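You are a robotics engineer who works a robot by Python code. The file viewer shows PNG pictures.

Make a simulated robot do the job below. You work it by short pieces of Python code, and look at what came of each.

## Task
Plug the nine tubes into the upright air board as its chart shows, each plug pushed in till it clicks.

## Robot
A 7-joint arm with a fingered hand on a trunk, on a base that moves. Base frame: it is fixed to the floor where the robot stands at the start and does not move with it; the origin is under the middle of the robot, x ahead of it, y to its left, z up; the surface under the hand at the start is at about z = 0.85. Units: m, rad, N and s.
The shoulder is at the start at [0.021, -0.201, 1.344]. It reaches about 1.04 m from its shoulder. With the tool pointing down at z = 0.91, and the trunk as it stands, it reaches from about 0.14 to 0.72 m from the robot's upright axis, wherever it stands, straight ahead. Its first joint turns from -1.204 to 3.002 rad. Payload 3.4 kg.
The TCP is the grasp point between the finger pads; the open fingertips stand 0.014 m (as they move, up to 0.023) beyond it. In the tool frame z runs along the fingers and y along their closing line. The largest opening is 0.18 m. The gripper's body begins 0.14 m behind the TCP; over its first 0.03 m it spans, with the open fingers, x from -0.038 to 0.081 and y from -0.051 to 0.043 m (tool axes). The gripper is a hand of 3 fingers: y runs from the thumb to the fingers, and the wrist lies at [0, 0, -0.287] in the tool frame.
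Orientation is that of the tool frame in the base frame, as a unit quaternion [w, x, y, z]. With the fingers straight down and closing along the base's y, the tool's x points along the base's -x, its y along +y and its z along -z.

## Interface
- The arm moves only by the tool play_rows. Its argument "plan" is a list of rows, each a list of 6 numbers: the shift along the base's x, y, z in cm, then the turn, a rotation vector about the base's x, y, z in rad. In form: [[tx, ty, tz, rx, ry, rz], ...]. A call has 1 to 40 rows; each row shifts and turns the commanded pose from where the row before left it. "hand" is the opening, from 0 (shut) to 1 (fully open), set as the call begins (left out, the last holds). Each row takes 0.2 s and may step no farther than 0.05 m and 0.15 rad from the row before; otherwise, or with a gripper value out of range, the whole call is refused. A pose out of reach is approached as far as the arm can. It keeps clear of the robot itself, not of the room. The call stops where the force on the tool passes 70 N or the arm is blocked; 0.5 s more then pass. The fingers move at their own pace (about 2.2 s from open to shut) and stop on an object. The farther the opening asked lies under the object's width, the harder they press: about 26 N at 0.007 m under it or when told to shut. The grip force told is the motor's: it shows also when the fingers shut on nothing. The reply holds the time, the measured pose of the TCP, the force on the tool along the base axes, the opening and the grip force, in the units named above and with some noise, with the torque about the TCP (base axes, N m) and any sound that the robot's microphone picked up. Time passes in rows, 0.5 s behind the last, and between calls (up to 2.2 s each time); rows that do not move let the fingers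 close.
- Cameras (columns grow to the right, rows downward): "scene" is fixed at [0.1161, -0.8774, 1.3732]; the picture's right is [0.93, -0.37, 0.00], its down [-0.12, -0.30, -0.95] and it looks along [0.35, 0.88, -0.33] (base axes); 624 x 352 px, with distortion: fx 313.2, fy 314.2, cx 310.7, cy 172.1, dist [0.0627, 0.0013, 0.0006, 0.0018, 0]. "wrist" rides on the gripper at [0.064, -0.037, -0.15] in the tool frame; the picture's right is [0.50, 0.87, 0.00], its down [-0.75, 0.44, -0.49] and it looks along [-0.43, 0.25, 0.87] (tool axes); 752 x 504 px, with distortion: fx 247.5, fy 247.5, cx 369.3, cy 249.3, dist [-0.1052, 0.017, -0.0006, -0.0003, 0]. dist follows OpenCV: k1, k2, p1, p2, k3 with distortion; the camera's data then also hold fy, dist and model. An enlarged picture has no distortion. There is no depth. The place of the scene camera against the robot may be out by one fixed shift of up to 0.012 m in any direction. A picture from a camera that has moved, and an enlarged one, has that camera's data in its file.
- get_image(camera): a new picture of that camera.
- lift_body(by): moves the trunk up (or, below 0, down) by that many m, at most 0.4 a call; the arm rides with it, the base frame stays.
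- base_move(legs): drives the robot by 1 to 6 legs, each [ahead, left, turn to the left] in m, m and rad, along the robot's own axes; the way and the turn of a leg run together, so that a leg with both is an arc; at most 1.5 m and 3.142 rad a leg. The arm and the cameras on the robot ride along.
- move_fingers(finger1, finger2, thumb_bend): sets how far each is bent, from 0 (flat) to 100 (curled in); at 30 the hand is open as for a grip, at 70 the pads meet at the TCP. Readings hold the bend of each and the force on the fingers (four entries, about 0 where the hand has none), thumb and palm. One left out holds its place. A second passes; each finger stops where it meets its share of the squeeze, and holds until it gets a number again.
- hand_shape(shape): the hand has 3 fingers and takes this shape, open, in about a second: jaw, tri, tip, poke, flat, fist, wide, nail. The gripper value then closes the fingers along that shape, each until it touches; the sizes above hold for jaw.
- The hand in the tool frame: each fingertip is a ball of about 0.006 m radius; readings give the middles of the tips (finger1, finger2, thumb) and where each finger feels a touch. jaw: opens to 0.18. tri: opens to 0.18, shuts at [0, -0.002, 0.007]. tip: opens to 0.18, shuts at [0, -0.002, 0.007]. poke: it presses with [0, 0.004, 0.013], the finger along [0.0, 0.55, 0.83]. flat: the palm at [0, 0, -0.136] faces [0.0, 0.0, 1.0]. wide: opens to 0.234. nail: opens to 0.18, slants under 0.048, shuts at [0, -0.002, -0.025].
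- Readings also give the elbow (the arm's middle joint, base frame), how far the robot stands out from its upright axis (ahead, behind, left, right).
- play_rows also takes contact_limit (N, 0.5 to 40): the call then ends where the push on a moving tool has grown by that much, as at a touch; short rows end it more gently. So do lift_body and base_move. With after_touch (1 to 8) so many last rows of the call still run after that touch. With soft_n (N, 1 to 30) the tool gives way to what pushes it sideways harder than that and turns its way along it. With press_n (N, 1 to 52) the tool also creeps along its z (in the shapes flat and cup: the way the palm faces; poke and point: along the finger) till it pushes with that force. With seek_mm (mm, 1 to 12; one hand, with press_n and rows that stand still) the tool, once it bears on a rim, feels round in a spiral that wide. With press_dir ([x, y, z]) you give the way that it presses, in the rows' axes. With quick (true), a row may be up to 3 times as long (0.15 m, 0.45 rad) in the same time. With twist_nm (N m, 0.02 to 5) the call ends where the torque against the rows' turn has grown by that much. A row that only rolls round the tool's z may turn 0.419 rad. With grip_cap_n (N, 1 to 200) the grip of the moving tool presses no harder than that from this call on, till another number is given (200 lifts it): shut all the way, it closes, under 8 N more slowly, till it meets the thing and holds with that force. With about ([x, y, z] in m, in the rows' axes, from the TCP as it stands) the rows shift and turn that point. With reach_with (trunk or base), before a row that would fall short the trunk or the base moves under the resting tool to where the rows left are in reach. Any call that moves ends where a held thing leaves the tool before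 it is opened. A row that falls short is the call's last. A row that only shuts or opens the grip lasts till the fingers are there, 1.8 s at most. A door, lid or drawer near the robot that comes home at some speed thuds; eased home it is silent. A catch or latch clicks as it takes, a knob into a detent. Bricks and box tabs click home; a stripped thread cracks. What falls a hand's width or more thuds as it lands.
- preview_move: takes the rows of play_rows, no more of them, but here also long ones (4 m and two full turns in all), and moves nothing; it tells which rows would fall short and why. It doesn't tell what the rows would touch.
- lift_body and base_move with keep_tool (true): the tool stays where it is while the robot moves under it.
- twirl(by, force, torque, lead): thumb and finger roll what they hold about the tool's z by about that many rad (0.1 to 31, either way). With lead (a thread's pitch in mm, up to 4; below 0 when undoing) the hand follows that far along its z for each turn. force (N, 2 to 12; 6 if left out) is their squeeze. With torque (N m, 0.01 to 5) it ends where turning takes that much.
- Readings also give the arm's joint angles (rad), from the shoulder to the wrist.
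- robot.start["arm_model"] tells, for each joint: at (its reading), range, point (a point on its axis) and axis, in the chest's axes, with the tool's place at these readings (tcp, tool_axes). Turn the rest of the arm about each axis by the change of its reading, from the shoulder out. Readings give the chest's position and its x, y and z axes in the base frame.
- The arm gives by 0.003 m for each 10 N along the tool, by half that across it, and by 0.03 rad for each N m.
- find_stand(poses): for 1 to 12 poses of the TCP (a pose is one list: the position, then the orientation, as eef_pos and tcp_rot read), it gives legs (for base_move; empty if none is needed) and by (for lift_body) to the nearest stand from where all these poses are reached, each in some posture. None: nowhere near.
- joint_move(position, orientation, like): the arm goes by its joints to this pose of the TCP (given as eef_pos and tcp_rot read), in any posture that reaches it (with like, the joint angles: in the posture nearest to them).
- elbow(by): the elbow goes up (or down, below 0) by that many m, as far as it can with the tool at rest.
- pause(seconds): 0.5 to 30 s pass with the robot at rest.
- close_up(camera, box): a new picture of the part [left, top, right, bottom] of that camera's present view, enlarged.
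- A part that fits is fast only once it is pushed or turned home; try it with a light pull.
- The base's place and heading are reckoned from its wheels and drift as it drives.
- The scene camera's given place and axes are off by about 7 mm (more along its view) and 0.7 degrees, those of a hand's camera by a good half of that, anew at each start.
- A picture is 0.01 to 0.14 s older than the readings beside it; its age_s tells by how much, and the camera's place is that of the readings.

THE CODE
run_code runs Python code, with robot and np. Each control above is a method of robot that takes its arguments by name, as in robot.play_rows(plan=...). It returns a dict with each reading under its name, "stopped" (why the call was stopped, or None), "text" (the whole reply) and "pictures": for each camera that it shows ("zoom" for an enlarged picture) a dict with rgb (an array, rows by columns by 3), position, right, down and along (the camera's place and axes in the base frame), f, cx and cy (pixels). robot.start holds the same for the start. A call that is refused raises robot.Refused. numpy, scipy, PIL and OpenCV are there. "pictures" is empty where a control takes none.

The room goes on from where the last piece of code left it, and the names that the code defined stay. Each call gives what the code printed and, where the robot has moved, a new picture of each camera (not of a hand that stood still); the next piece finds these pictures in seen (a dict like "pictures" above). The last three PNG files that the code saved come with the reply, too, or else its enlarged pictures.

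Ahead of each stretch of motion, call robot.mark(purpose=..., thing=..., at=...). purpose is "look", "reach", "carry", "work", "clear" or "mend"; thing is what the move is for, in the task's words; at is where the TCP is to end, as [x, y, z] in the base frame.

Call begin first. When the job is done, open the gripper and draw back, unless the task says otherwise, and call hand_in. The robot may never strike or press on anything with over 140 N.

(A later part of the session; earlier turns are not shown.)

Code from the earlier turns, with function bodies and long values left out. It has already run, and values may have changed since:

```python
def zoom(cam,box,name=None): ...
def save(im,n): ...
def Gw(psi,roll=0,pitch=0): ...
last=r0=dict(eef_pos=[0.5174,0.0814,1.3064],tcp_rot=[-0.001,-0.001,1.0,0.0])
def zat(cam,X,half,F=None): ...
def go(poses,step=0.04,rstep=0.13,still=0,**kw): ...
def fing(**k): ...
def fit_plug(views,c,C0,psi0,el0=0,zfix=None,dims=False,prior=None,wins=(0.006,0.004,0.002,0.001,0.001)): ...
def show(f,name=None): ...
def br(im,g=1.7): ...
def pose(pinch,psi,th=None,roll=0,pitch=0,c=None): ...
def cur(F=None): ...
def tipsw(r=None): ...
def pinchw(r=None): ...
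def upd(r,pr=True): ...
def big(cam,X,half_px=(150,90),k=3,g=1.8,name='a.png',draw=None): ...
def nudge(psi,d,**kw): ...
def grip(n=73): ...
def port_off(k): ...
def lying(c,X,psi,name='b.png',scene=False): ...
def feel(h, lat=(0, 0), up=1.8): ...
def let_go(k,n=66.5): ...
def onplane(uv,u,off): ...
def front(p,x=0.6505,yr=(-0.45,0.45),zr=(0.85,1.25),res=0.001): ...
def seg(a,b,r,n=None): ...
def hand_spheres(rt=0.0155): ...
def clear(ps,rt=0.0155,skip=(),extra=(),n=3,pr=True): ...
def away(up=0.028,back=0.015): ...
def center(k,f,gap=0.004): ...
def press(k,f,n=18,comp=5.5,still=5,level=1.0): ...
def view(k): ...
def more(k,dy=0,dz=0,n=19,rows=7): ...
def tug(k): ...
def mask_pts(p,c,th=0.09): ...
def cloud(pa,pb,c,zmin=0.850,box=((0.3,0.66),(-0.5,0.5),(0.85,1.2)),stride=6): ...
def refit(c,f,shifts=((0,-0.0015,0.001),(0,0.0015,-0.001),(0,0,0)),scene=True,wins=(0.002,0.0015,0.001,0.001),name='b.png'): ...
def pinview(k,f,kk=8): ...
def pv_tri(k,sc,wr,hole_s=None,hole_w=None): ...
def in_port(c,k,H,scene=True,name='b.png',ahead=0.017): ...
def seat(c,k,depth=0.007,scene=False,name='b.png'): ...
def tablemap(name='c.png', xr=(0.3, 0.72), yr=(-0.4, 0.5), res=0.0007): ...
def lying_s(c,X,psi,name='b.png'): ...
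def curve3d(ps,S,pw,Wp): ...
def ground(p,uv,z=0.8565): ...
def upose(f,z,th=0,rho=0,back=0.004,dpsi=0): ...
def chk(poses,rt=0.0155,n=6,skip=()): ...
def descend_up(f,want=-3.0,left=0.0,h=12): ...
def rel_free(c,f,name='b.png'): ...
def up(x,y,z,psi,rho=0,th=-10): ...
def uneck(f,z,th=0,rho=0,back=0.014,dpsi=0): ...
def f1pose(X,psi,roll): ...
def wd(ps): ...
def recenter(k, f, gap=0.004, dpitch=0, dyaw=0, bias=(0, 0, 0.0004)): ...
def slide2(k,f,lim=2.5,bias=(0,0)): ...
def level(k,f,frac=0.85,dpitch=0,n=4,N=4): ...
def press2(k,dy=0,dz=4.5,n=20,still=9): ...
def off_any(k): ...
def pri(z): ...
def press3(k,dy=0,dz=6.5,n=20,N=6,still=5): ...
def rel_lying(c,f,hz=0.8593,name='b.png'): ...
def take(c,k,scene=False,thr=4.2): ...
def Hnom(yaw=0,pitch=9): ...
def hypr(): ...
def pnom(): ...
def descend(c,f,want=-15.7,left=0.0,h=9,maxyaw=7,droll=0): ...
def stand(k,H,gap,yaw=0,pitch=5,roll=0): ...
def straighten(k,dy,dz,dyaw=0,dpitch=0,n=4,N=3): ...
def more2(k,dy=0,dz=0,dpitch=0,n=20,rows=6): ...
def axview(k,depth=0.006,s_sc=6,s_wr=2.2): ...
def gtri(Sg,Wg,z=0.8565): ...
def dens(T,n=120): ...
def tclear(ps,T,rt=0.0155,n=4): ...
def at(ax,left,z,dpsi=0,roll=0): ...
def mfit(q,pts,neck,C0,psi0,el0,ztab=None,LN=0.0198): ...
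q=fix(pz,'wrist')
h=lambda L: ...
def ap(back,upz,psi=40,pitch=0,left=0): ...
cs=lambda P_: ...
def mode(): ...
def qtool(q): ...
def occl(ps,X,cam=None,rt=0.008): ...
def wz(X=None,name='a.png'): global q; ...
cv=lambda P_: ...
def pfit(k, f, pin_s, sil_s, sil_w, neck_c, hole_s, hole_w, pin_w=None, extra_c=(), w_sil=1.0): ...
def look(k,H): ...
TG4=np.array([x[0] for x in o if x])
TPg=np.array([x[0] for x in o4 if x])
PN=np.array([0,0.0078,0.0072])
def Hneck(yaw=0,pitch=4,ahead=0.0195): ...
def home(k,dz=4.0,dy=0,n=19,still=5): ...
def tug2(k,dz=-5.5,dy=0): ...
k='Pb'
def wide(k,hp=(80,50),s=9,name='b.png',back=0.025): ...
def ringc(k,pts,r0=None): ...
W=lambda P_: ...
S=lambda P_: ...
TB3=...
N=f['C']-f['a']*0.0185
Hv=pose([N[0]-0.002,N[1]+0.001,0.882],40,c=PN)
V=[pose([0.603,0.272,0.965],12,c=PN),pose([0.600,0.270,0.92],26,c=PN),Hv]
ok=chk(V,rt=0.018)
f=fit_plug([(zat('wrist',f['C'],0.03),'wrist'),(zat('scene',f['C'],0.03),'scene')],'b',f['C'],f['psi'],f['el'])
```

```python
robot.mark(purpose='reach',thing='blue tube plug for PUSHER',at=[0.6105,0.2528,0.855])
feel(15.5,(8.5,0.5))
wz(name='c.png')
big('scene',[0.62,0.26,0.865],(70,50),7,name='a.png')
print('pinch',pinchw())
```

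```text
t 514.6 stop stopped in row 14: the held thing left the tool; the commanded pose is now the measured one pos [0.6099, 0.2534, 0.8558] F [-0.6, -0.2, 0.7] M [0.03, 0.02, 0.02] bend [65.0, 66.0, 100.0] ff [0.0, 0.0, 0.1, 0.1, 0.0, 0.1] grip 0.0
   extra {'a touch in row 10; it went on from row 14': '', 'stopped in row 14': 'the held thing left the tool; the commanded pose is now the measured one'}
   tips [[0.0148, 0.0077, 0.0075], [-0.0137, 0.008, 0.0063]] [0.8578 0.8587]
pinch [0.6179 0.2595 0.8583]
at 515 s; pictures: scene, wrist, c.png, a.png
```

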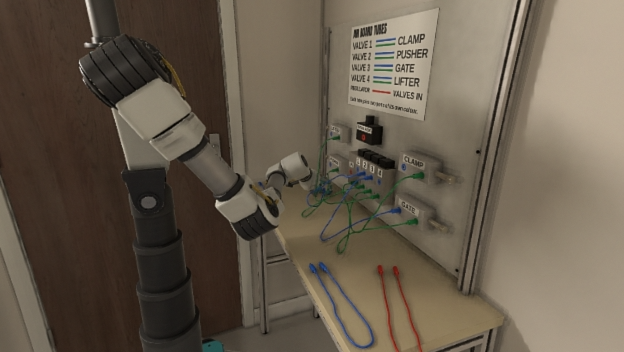

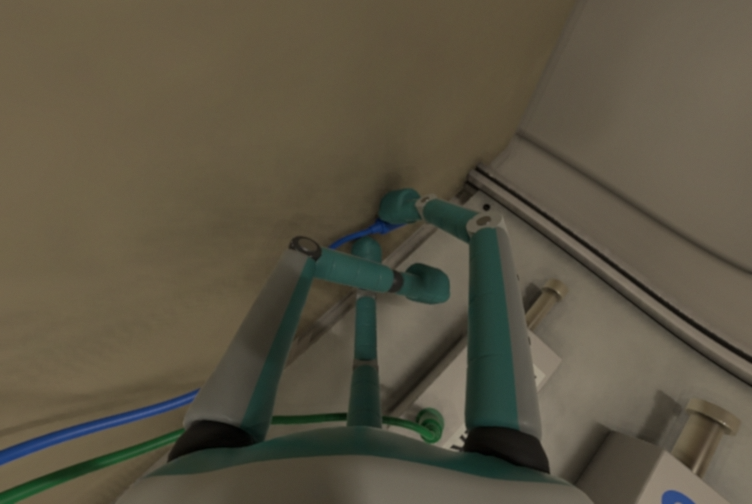

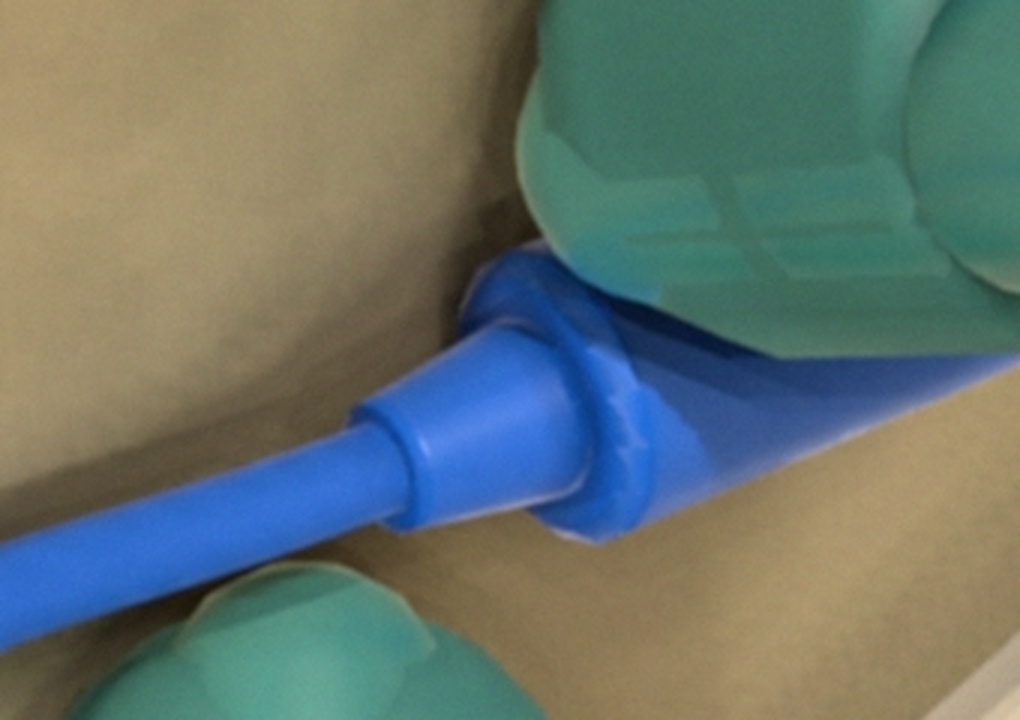

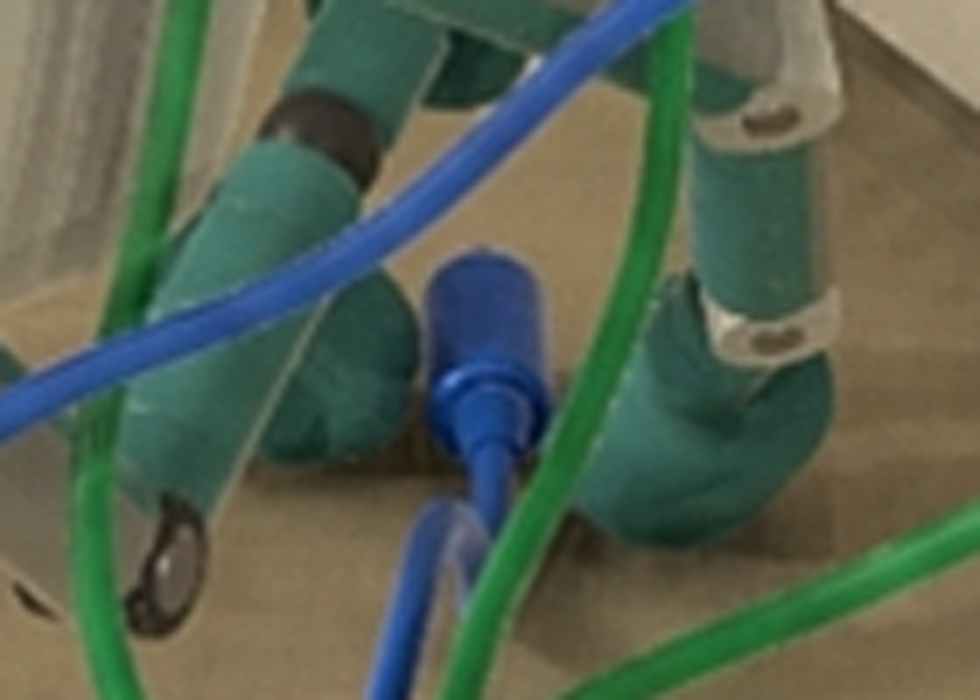

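```python
nudge(40,[0.8,0,-0.5])
ok=grip(73); mode(); wz(name='c.png'); big('scene',[0.62,0.26,0.865],(70,50),7,name='a.png')
```

```text
t 515.3 stop None pos [0.6108, 0.2535, 0.8549] F [-0.1, 0.5, 0.3] M [0.01, -0.02, -0.03] bend [65.0, 65.0, 100.0] ff [0.7, 0.0, 0.1, 0.0, 0.0, 0.0] grip 0.5
   extra {'touch': [[0.0175, 0.0047, 0.0146], None, None]}
t 516.3 stop None pos [0.6116, 0.2536, 0.8572] F [0.55, -0.11, 2.44] M [0.02, -0.05, -0.01] bend [69.0, 70.0, 100.0] ff [2.8, 5.2, 0.1, 0.1, 0.1, 0.0] grip 4.1
   extra {'touch': [[0.0057, 0.0022, 0.0077], [-0.0042, 0.0012, 0.0096], None]}
   tips [[0.009, 0.0048, 0.0049], [-0.0056, 0.003, 0.0043]] [0.8573 0.8563]
   MODE ff [2.8, 5.2] sep 14.7 y 4.8 3.0 fw 1.7 up -4.3 lat 5.0
at 516 s; pictures: scene, wrist, c.png, a.png
```

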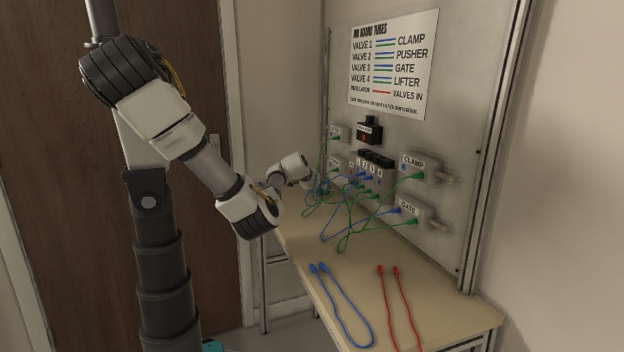

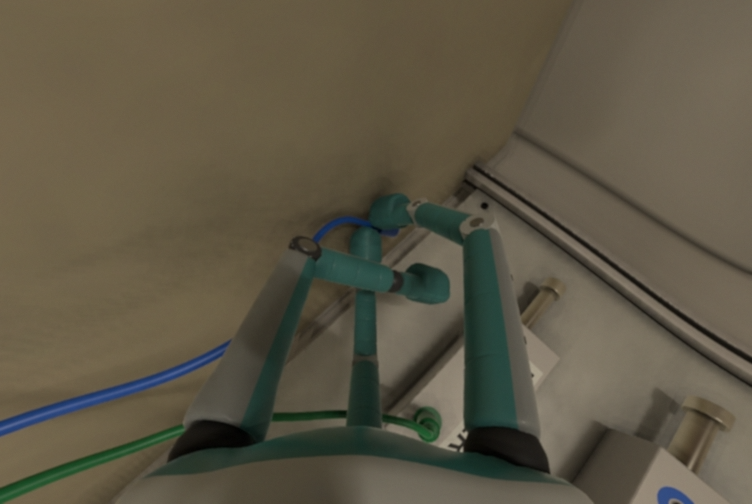

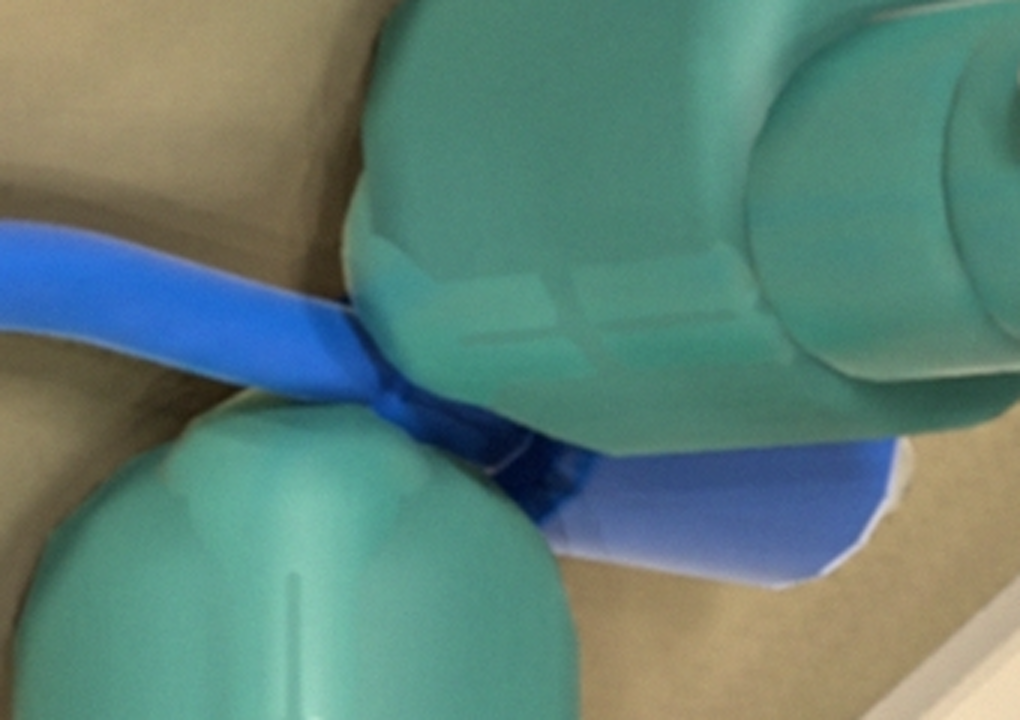

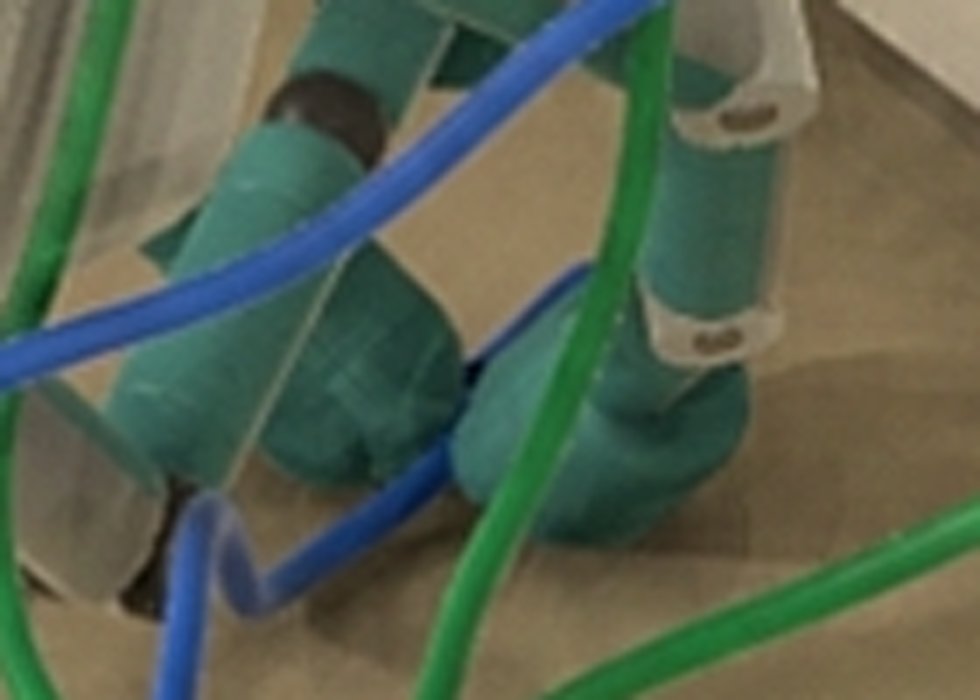

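```python
H=Hneck(0,4)
V=[pose([0.603,0.264,0.876],32,c=PN),pose([0.582,0.272,0.905],18,c=PN),pose([0.572,0.272,0.945],6,c=PN),stand(k,H,0.03,0,4),stand(k,H,0.010,0,4)]
chk(V,rt=0.009)
for P in V: print(wd(P),[x[:2] for x in tclear(P,TG4,n=1)+tclear(P,TPg,n=1)+tclear(P,TB3,n=1)])
robot.mark(purpose='carry',thing='blue tube plug to PUSHER blue port',at=[float(x) for x in V[-1][0]])
upd(robot.play_rows(plan=[[0,0,0.25,0,0,0],[-0.15,0,0.5,0,0,0]],grip_cap_n=12)); mode(); wz(name='c.png')
```

```text
min clearance per leg [17, 15, 34, 43, 40]
   every row is in reach
0.592 [('palm', 23), ('f2prox', 0), ('f2thim', 27)]
0.589 [('f2prox', 59), ('f2mid', 32), ('f2thim', 53)]
0.595 [('f2prox', 53), ('f2thim', 48), ('f2thim', 85)]
0.609 [('f2prox', 39), ('f2thim', 46), ('f2thim', 110)]
0.62 [('f2prox', 33), ('f2thim', 40), ('f2thim', 112)]
t 517.4 stop stopped in row 2: the held thing left the tool; the commanded pose is now the measured one pos [0.6101, 0.2529, 0.8604] F [-1.4, -1.0, 2.8] M [0.0, 0.0, -0.02] bend [69.0, 71.0, 100.0] ff [3.1, 6.1, 0.0, 0.0, 0.1, 0.0] grip 4.7
   extra {'touch': [[0.0055, 0.0031, 0.0078], [-0.0032, -0.0004, 0.0098], None], 'stopped in row 2': 'the held thing left the tool; the commanded pose is now the measured one'}
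   MODE ff [3.1, 6.1] sep 13.8 y 1.8 0.3 fw 3.5 up -2.6 lat 4.3
at 517 s; pictures: scene, wrist, c.png
```

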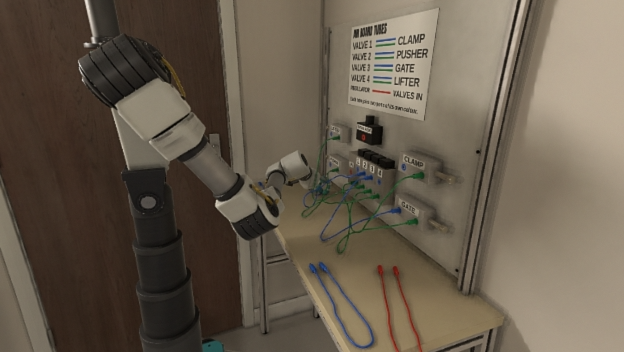

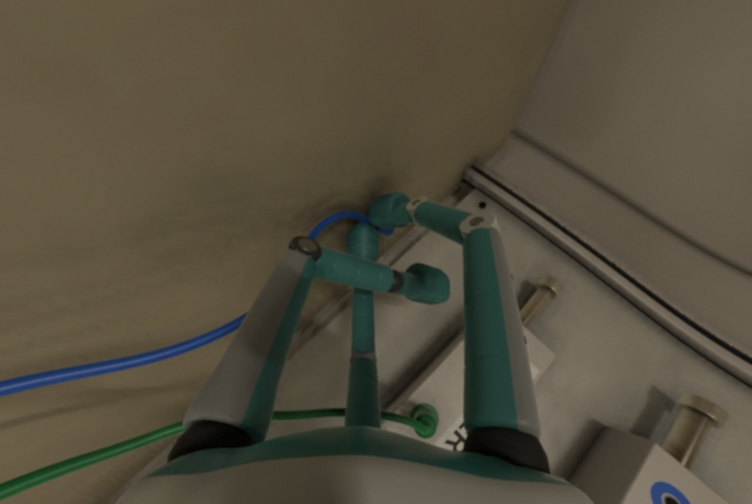

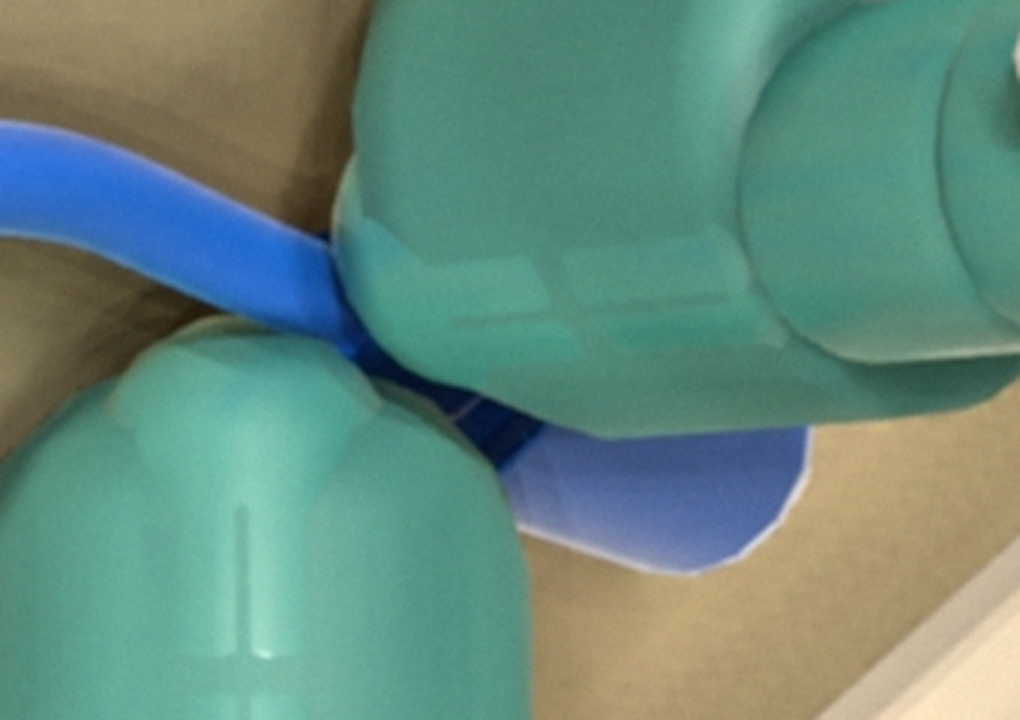

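```python
print(last['fingertips'],tipsw()); print(last['text'])
big('scene',[0.61,0.24,0.89],(110,90),5,name='a.png'); wz(name='c.png')
save(br(zoom('wrist',[250,150,500,318])['rgb'],1.8),'b.png')
```

```text
[[0.0099, 0.0018, 0.0055], [-0.0037, 0.0003, 0.0034], [0.0002, 0.054, -0.0384]] [[0.608  0.2642 0.8576]
 [0.6148 0.2521 0.8577]
 [0.6141 0.2563 0.9257]]
t: 517.4
eef_pos: [0.6101, 0.2529, 0.8604]
tcp_rot: [0.178, 0.384, 0.82, 0.386]
ft_force: [-1.4, -1.0, 2.8]
moment: [0.0, 0.0, -0.02]
finger_gap: 0.0517
grip_force: 4.7
shape: fingers
bend: [69.0, 71.0, 100.0]
finger forces: [3.1, 6.1, 0.0, 0.0, 0.1, 0.0]
fingertips: [[0.0099, 0.0018, 0.0055], [-0.0037, 0.0003, 0.0034], [0.0002, 0.054, -0.0384]]
touch: [[0.0055, 0.0031, 0.0078], [-0.0032, -0.0004, 0.0098], -]
joint angles: [0.562, 0.04, -1.213, 1.443, 0.047, -0.86, 0.656]
elbow: [0.2367, -0.1826, 1.0272]
joints allow a turn about the tool's z of: [1.745, -5.236]
trunk travel left (down, up): [-0.452, 0.09]
robot x, y, heading: [-0.0009, -0.0026, 0.002]
stands out: [0.634, 0.256, 0.285, 0.273]
chest position: [0.0035, -0.0034, 1.3458]
chest axes: [[1.0, 0.0, -0.0062], [0.0, 1.0, 0.0018], [0.0062, -0.0018, 1.0]]
stopped in row 2: the held thing left the tool; the commanded pose is now the measured one
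at 517 s; pictures: a.png, c.png, b.png
```

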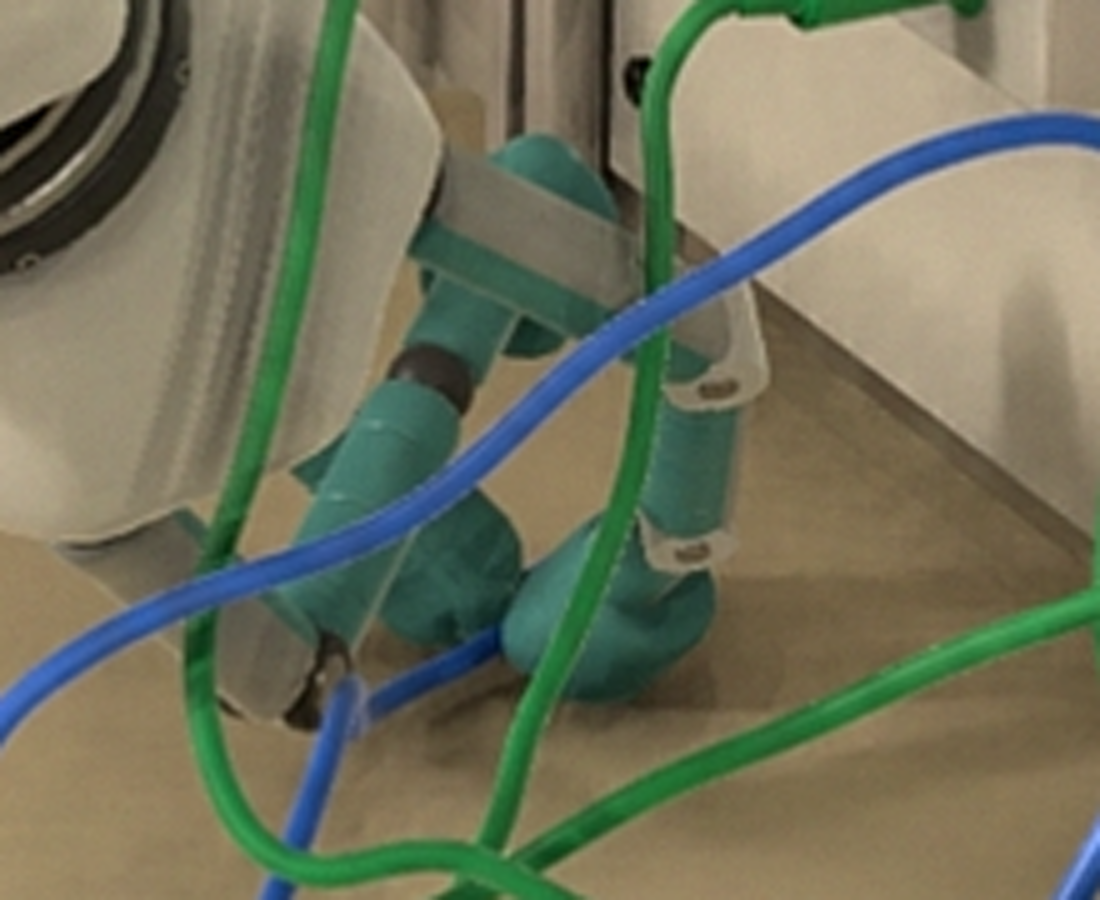

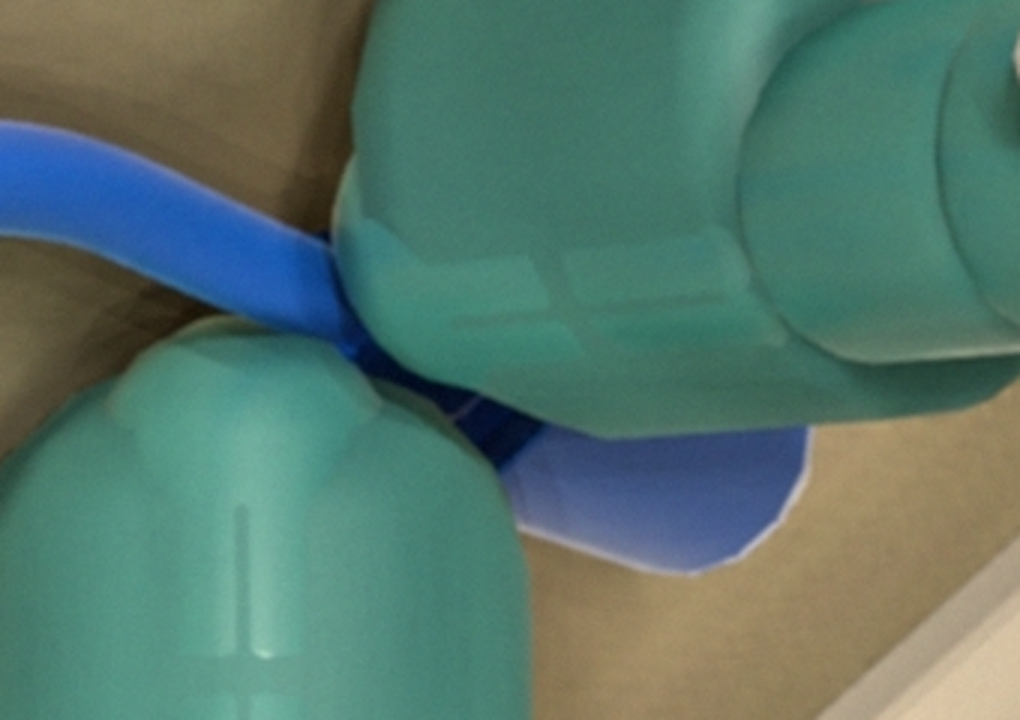

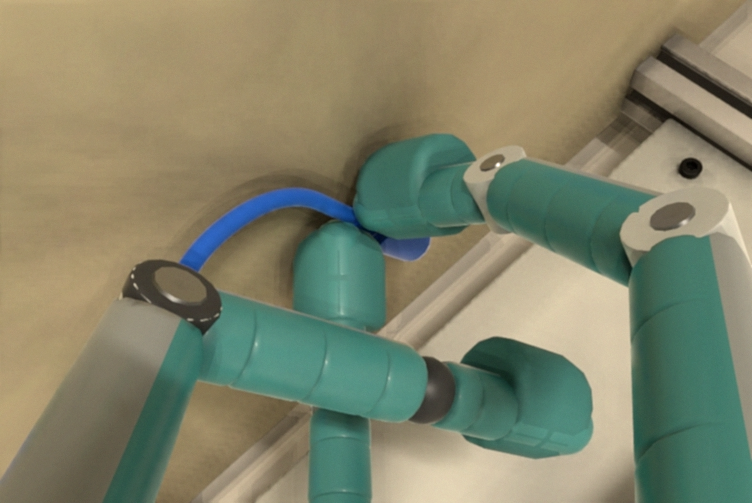

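```python
upd(robot.play_rows(plan=[[0,0,0.3,0,0,0],[-0.1,0,0.45,0,0,0],[-0.3,0.1,0.5,0,0,0]])); mode(); print(tipsw()[:2]); wz(name='c.png'); big('scene',pinchw(),(70,50),7,name='a.png')
```

```text
t 518.5 stop None pos [0.6076, 0.2544, 0.8703] F [-0.7, -0.4, 0.0] M [0.01, 0.01, 0.0] bend [69.0, 71.0, 100.0] ff [2.3, 2.5, 0.1, 0.1, 0.1, 0.1] grip 2.1
   extra {'touch': [[0.0066, 0.0007, 0.0073], [0.0008, -0.0005, 0.0075], None]}
   MODE ff [2.3, 2.5] sep 14.9 y 2.4 -1.0 fw 1.7 up -2.2 lat 2.9
[[0.6047 0.2642 0.8698]
 [0.6124 0.2517 0.8671]]
at 519 s; pictures: scene, wrist, c.png, a.png
```

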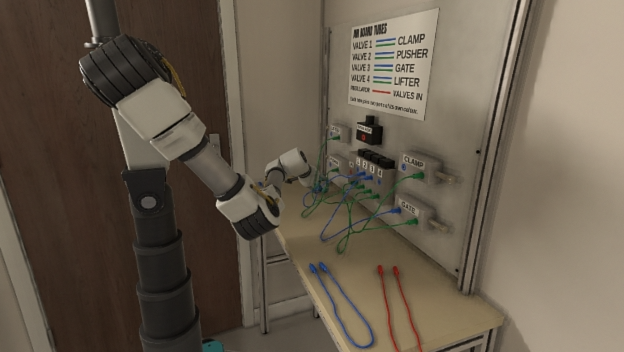

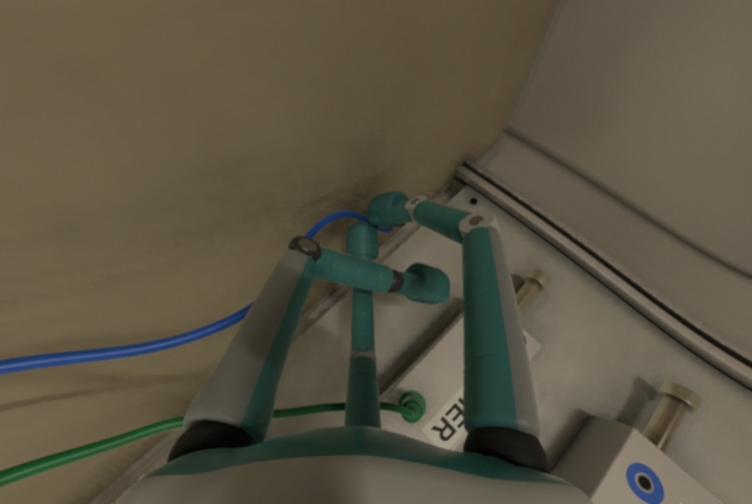

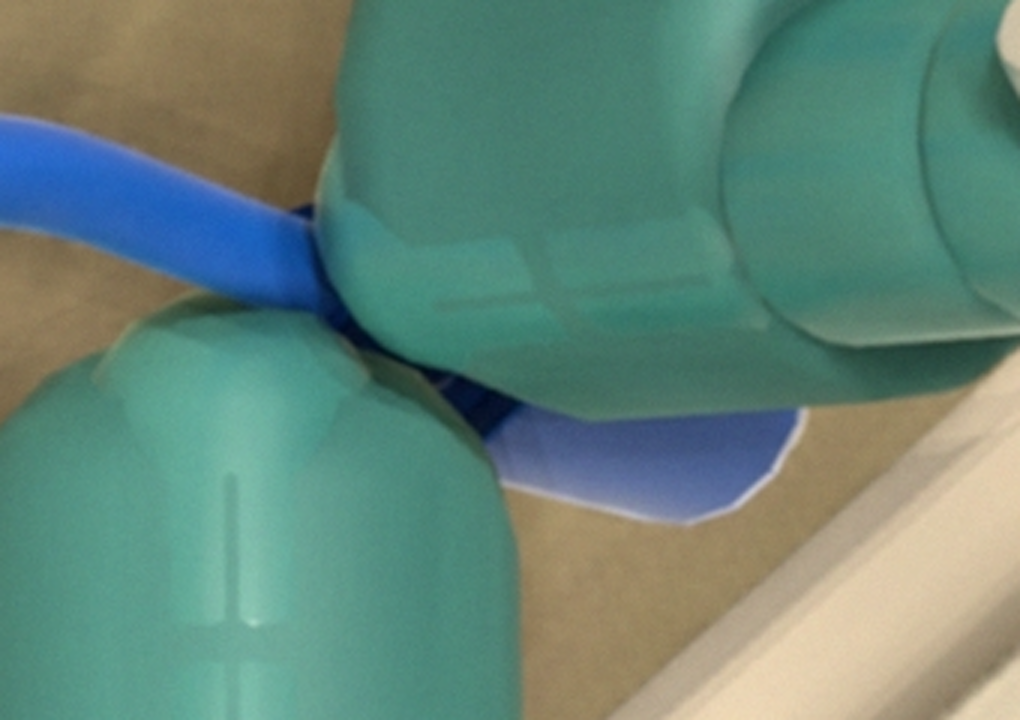

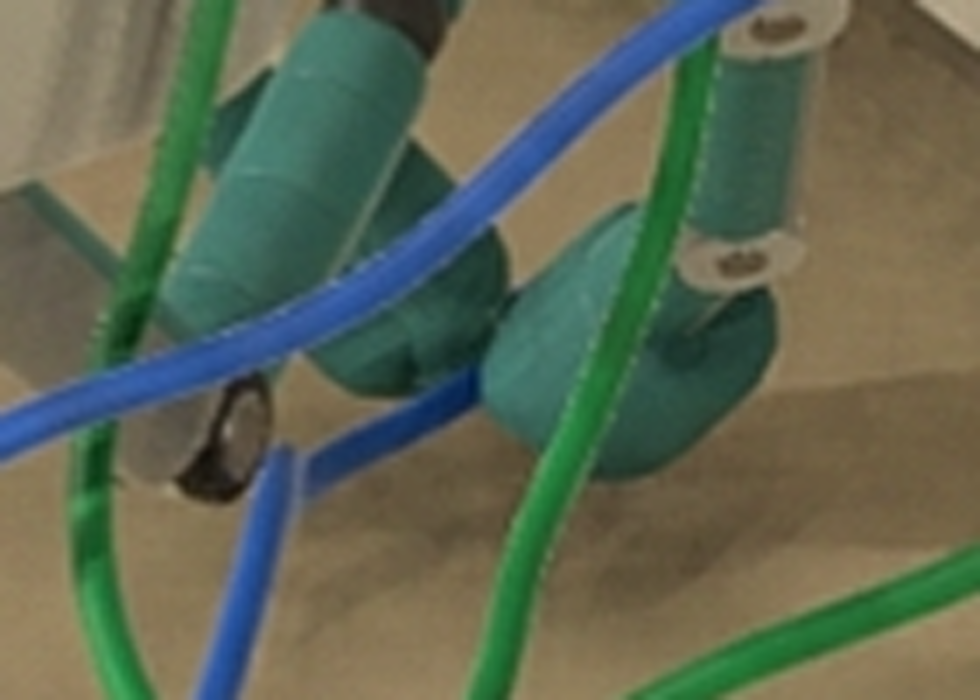

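```python
grip(73); mode(); wz(name='c.png')
```

```text
t 519.4 stop None pos [0.6077, 0.2544, 0.8705] F [0.21, -0.02, -0.33] M [0.0, 0.0, 0.01] bend [69.0, 71.0, 100.0] ff [5.1, 5.6, 0.0, 0.1, 0.0, 0.0] grip 5.9
   extra {'touch': [[0.0041, 0.0044, 0.0093], [-0.0007, 0.0031, 0.0099], None]}
   tips [[0.0066, 0.0073, 0.005], [-0.0045, 0.0027, 0.0043]] [0.8735 0.8704]
   MODE ff [5.1, 5.6] sep 12.0 y 7.3 2.7 fw 3.0 up -4.1 lat 2.4
at 520 s; pictures: scene, wrist, c.png
```

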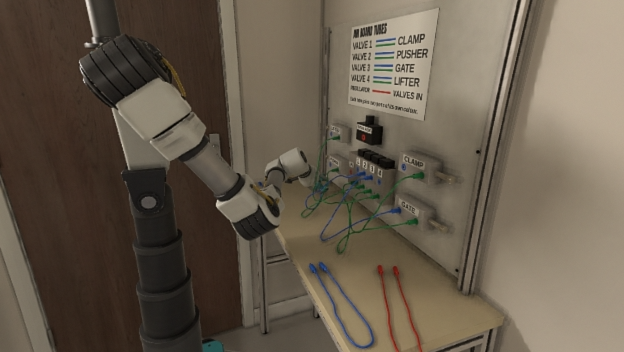

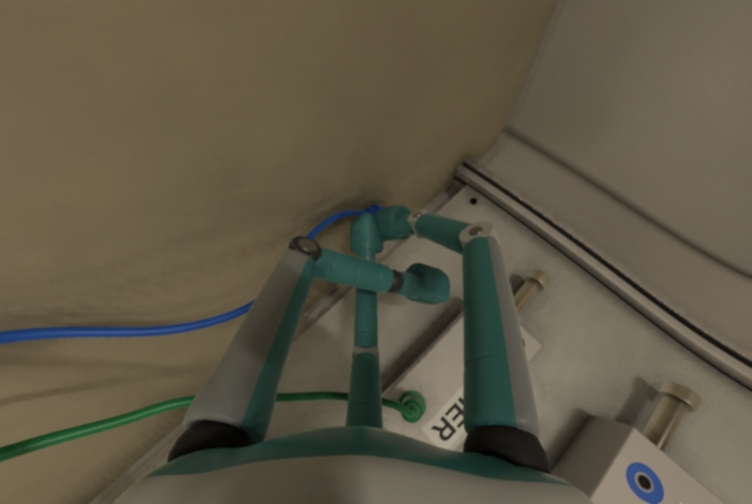

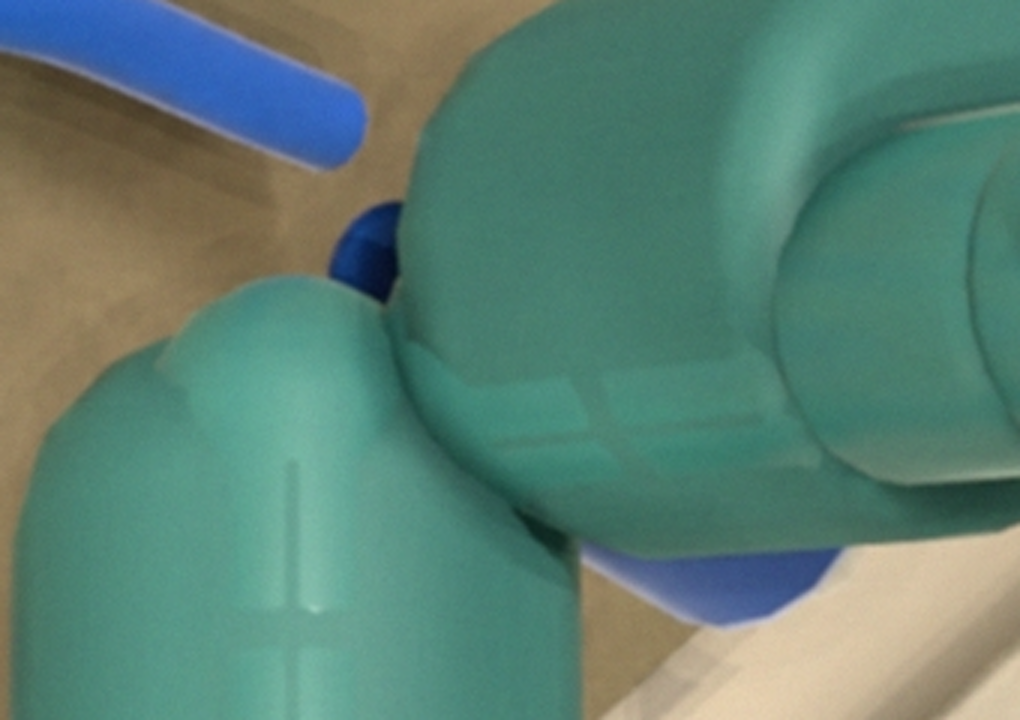

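```python
wz(name='c.png'); big('scene',pinchw(),(70,50),7,name='a.png'); save(br(zoom('wrist',[280,150,470,277])['rgb'],1.8),'b.png')
```

```text
at 520 s; pictures: c.png, a.png, b.png
```

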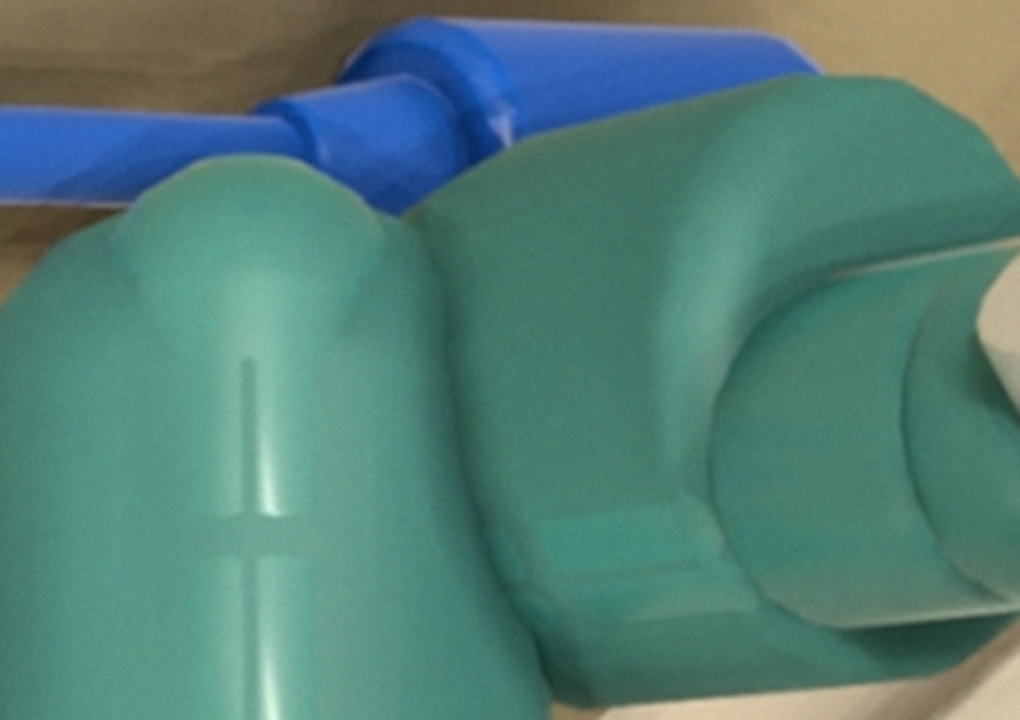

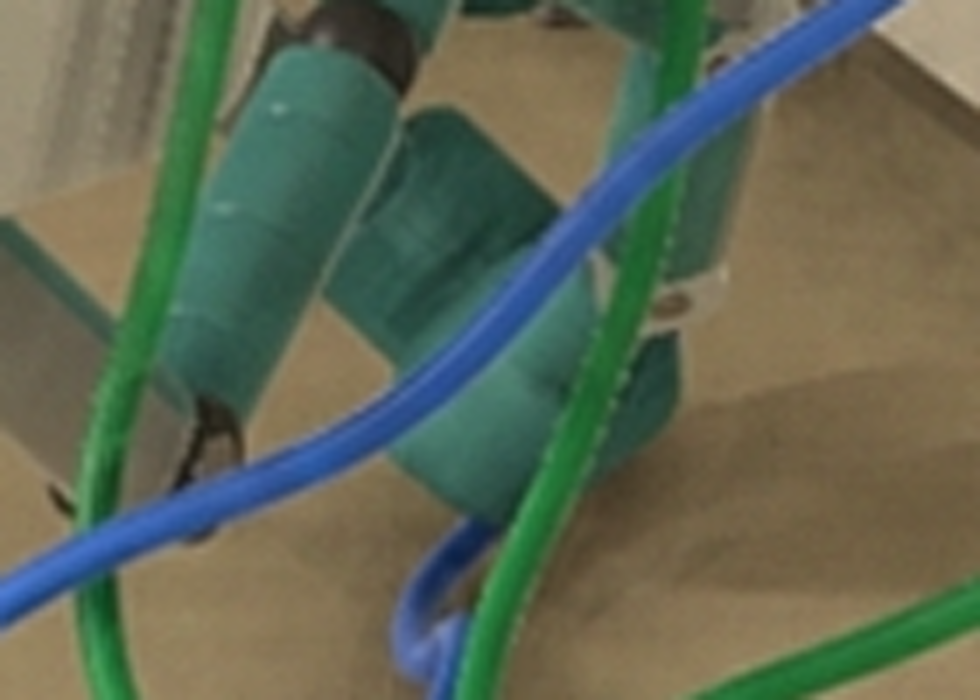

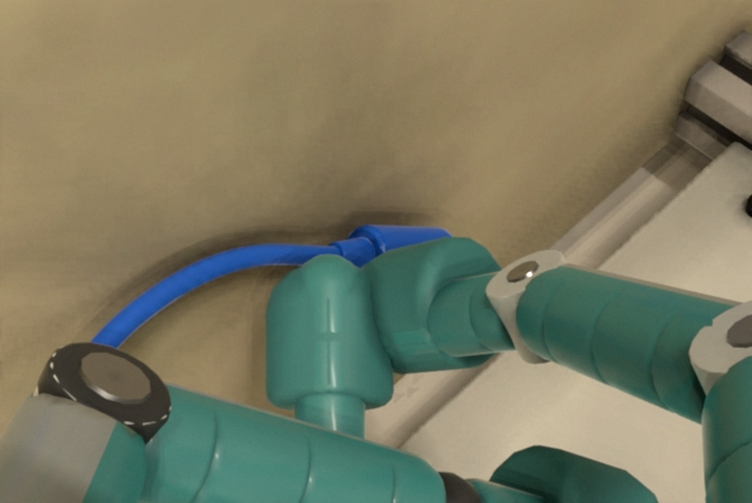

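```python
robot.mark(purpose='mend',thing='re-pinch the blue tube plug for PUSHER',at=[0.607,0.255,0.855])
fing(finger1=66,finger2=66); print(tipsw()[:2])
wz(name='c.png'); big('scene',[0.62,0.265,0.86],(70,50),7,name='a.png')
f=lying('b',[0.622,0.275],50)
```

```text
t 521.0 stop None pos [0.6076, 0.2544, 0.8705] F [-0.13, -0.1, -0.36] M [0.03, -0.04, -0.04] bend [66.0, 66.0, 100.0] ff [0.0, 0.0, 0.0, 0.0, 0.1, 0.1] grip 0.3
[[0.606  0.2694 0.8717]
 [0.6229 0.2497 0.8728]]
C [0.6325 0.2796 0.8565] psi 40.7 el 0.0 R 6.40 L 24.00 n [37] inl 35 sd [0.28 0.25 0.02] [2.2 0.1]
pinch rel to plug [-26.8  -3.5  15.8]
at 521 s; pictures: scene, wrist, c.png, a.png, b.png
```

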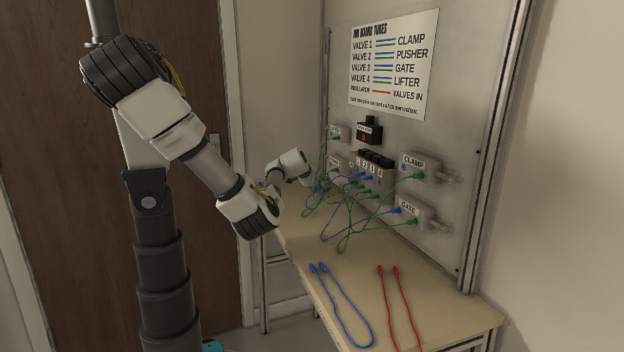

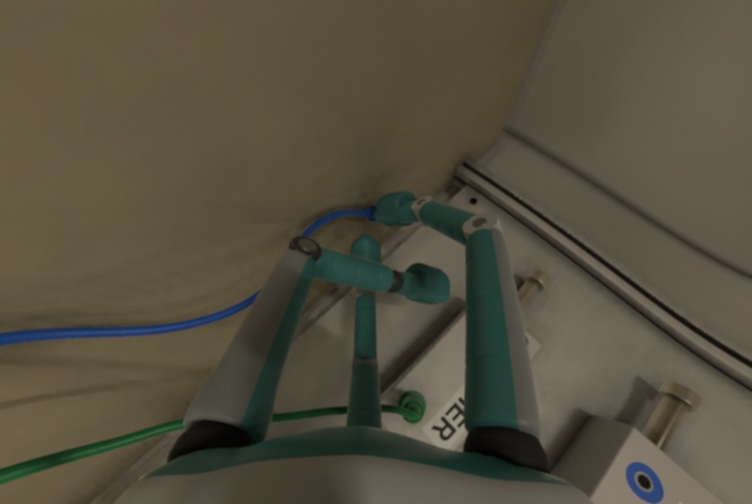

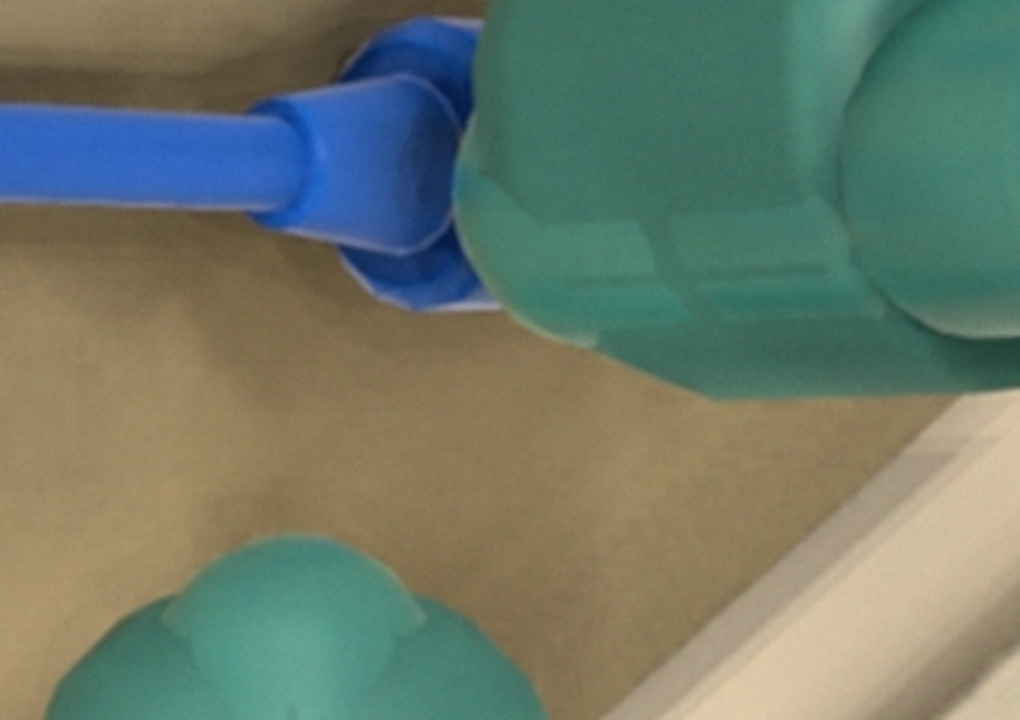

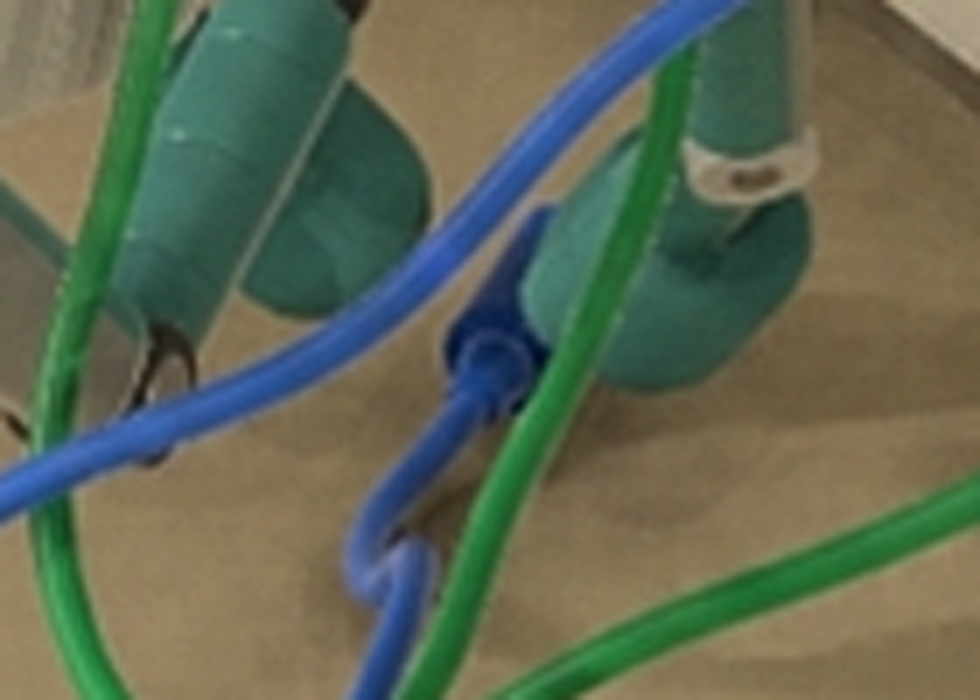

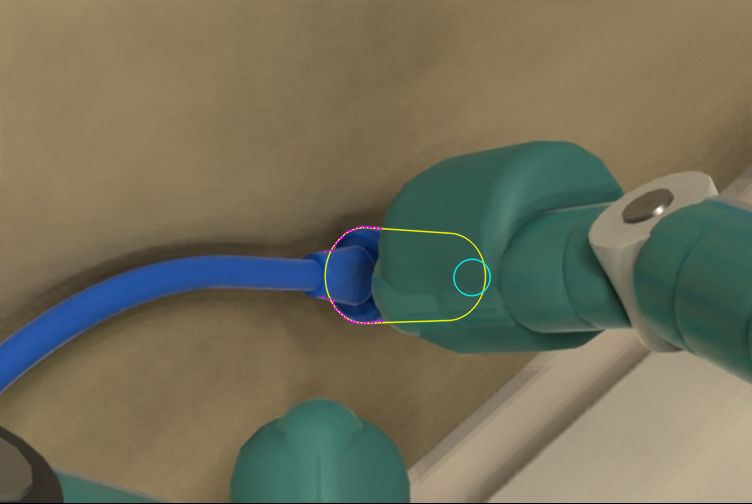

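```python
m=mfit(q,cv([(340,78),(375,36),(420,18),(480,20),(600,27),(780,37),(820,72),(340,250),(380,296),(425,310),(495,309)]),cv((285,163)),f['C'],f['psi'],0,ztab=0.850)
print(m); f=m
print('pinch rel',(Gw(f['psi']).T@(pinchw()-f['C'])*1000).round(1),'nominal',(Gw(f['psi']).T@(pnom()-f['C'])*1000).round(1))
N=f['C']-f['a']*0.017; print(N-pnom())
P=pose([N[0],N[1],0.8568],42,c=PN); clear(P); print([x[:2] for x in tclear(P,TG4,n=1)])
```

```text
res [ 0.4  0.3  0.2  0.1 -0.7  0.6  0.3  0.3  0.3  0.2  0.5 -0.6  0.4  0.9]
{'C': array([0.6303, 0.2797, 0.8584]), 'psi': np.float64(46.43763432632738), 'el': np.float64(7.171044282818108), 'a': array([0.6838, 0.719 , 0.1248])}
pinch rel [-25.6  -2.4  13.8] nominal [-24.7  -2.5  13.9]
[ 0.0036  0.0074 -0.0161]
   clear [(21, 'Pgtube', 'f2prox'), (30, 'Pgplug', 'f2prox'), (35, 'P', 'f2prox')]
[('flange', -4)]
at 521 s; pictures: none, as the robot has not moved
```

```python
robot.mark(purpose='reach',thing='blue tube plug for PUSHER',at=[0.611,0.262,0.854])
feel(15,(3.4,7.0),up=1.6)
wz(name='c.png'); big('scene',[0.62,0.265,0.86],(70,50),7,name='a.png')
print('nominal rel',(Gw(f['psi']).T@(pnom()-f['C'])*1000).round(1))
```

```text
t 524.3 stop None pos [0.6102, 0.2601, 0.8572] F [0.0, 0.1, -0.6] M [0.02, -0.02, 0.02] bend [66.0, 66.0, 100.0] ff [0.1, 0.1, 0.1, 0.1, 0.1, 0.0] grip 0.0
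   extra {'a touch in row 10; it went on from row 14': ''}
   tips [[0.0123, 0.0085, 0.0081], [-0.014, 0.0065, 0.0063]] [0.8583 0.8577]
nominal rel [-16.2   2.2  -0.2]
at 524 s; pictures: scene, wrist, c.png, a.png
```

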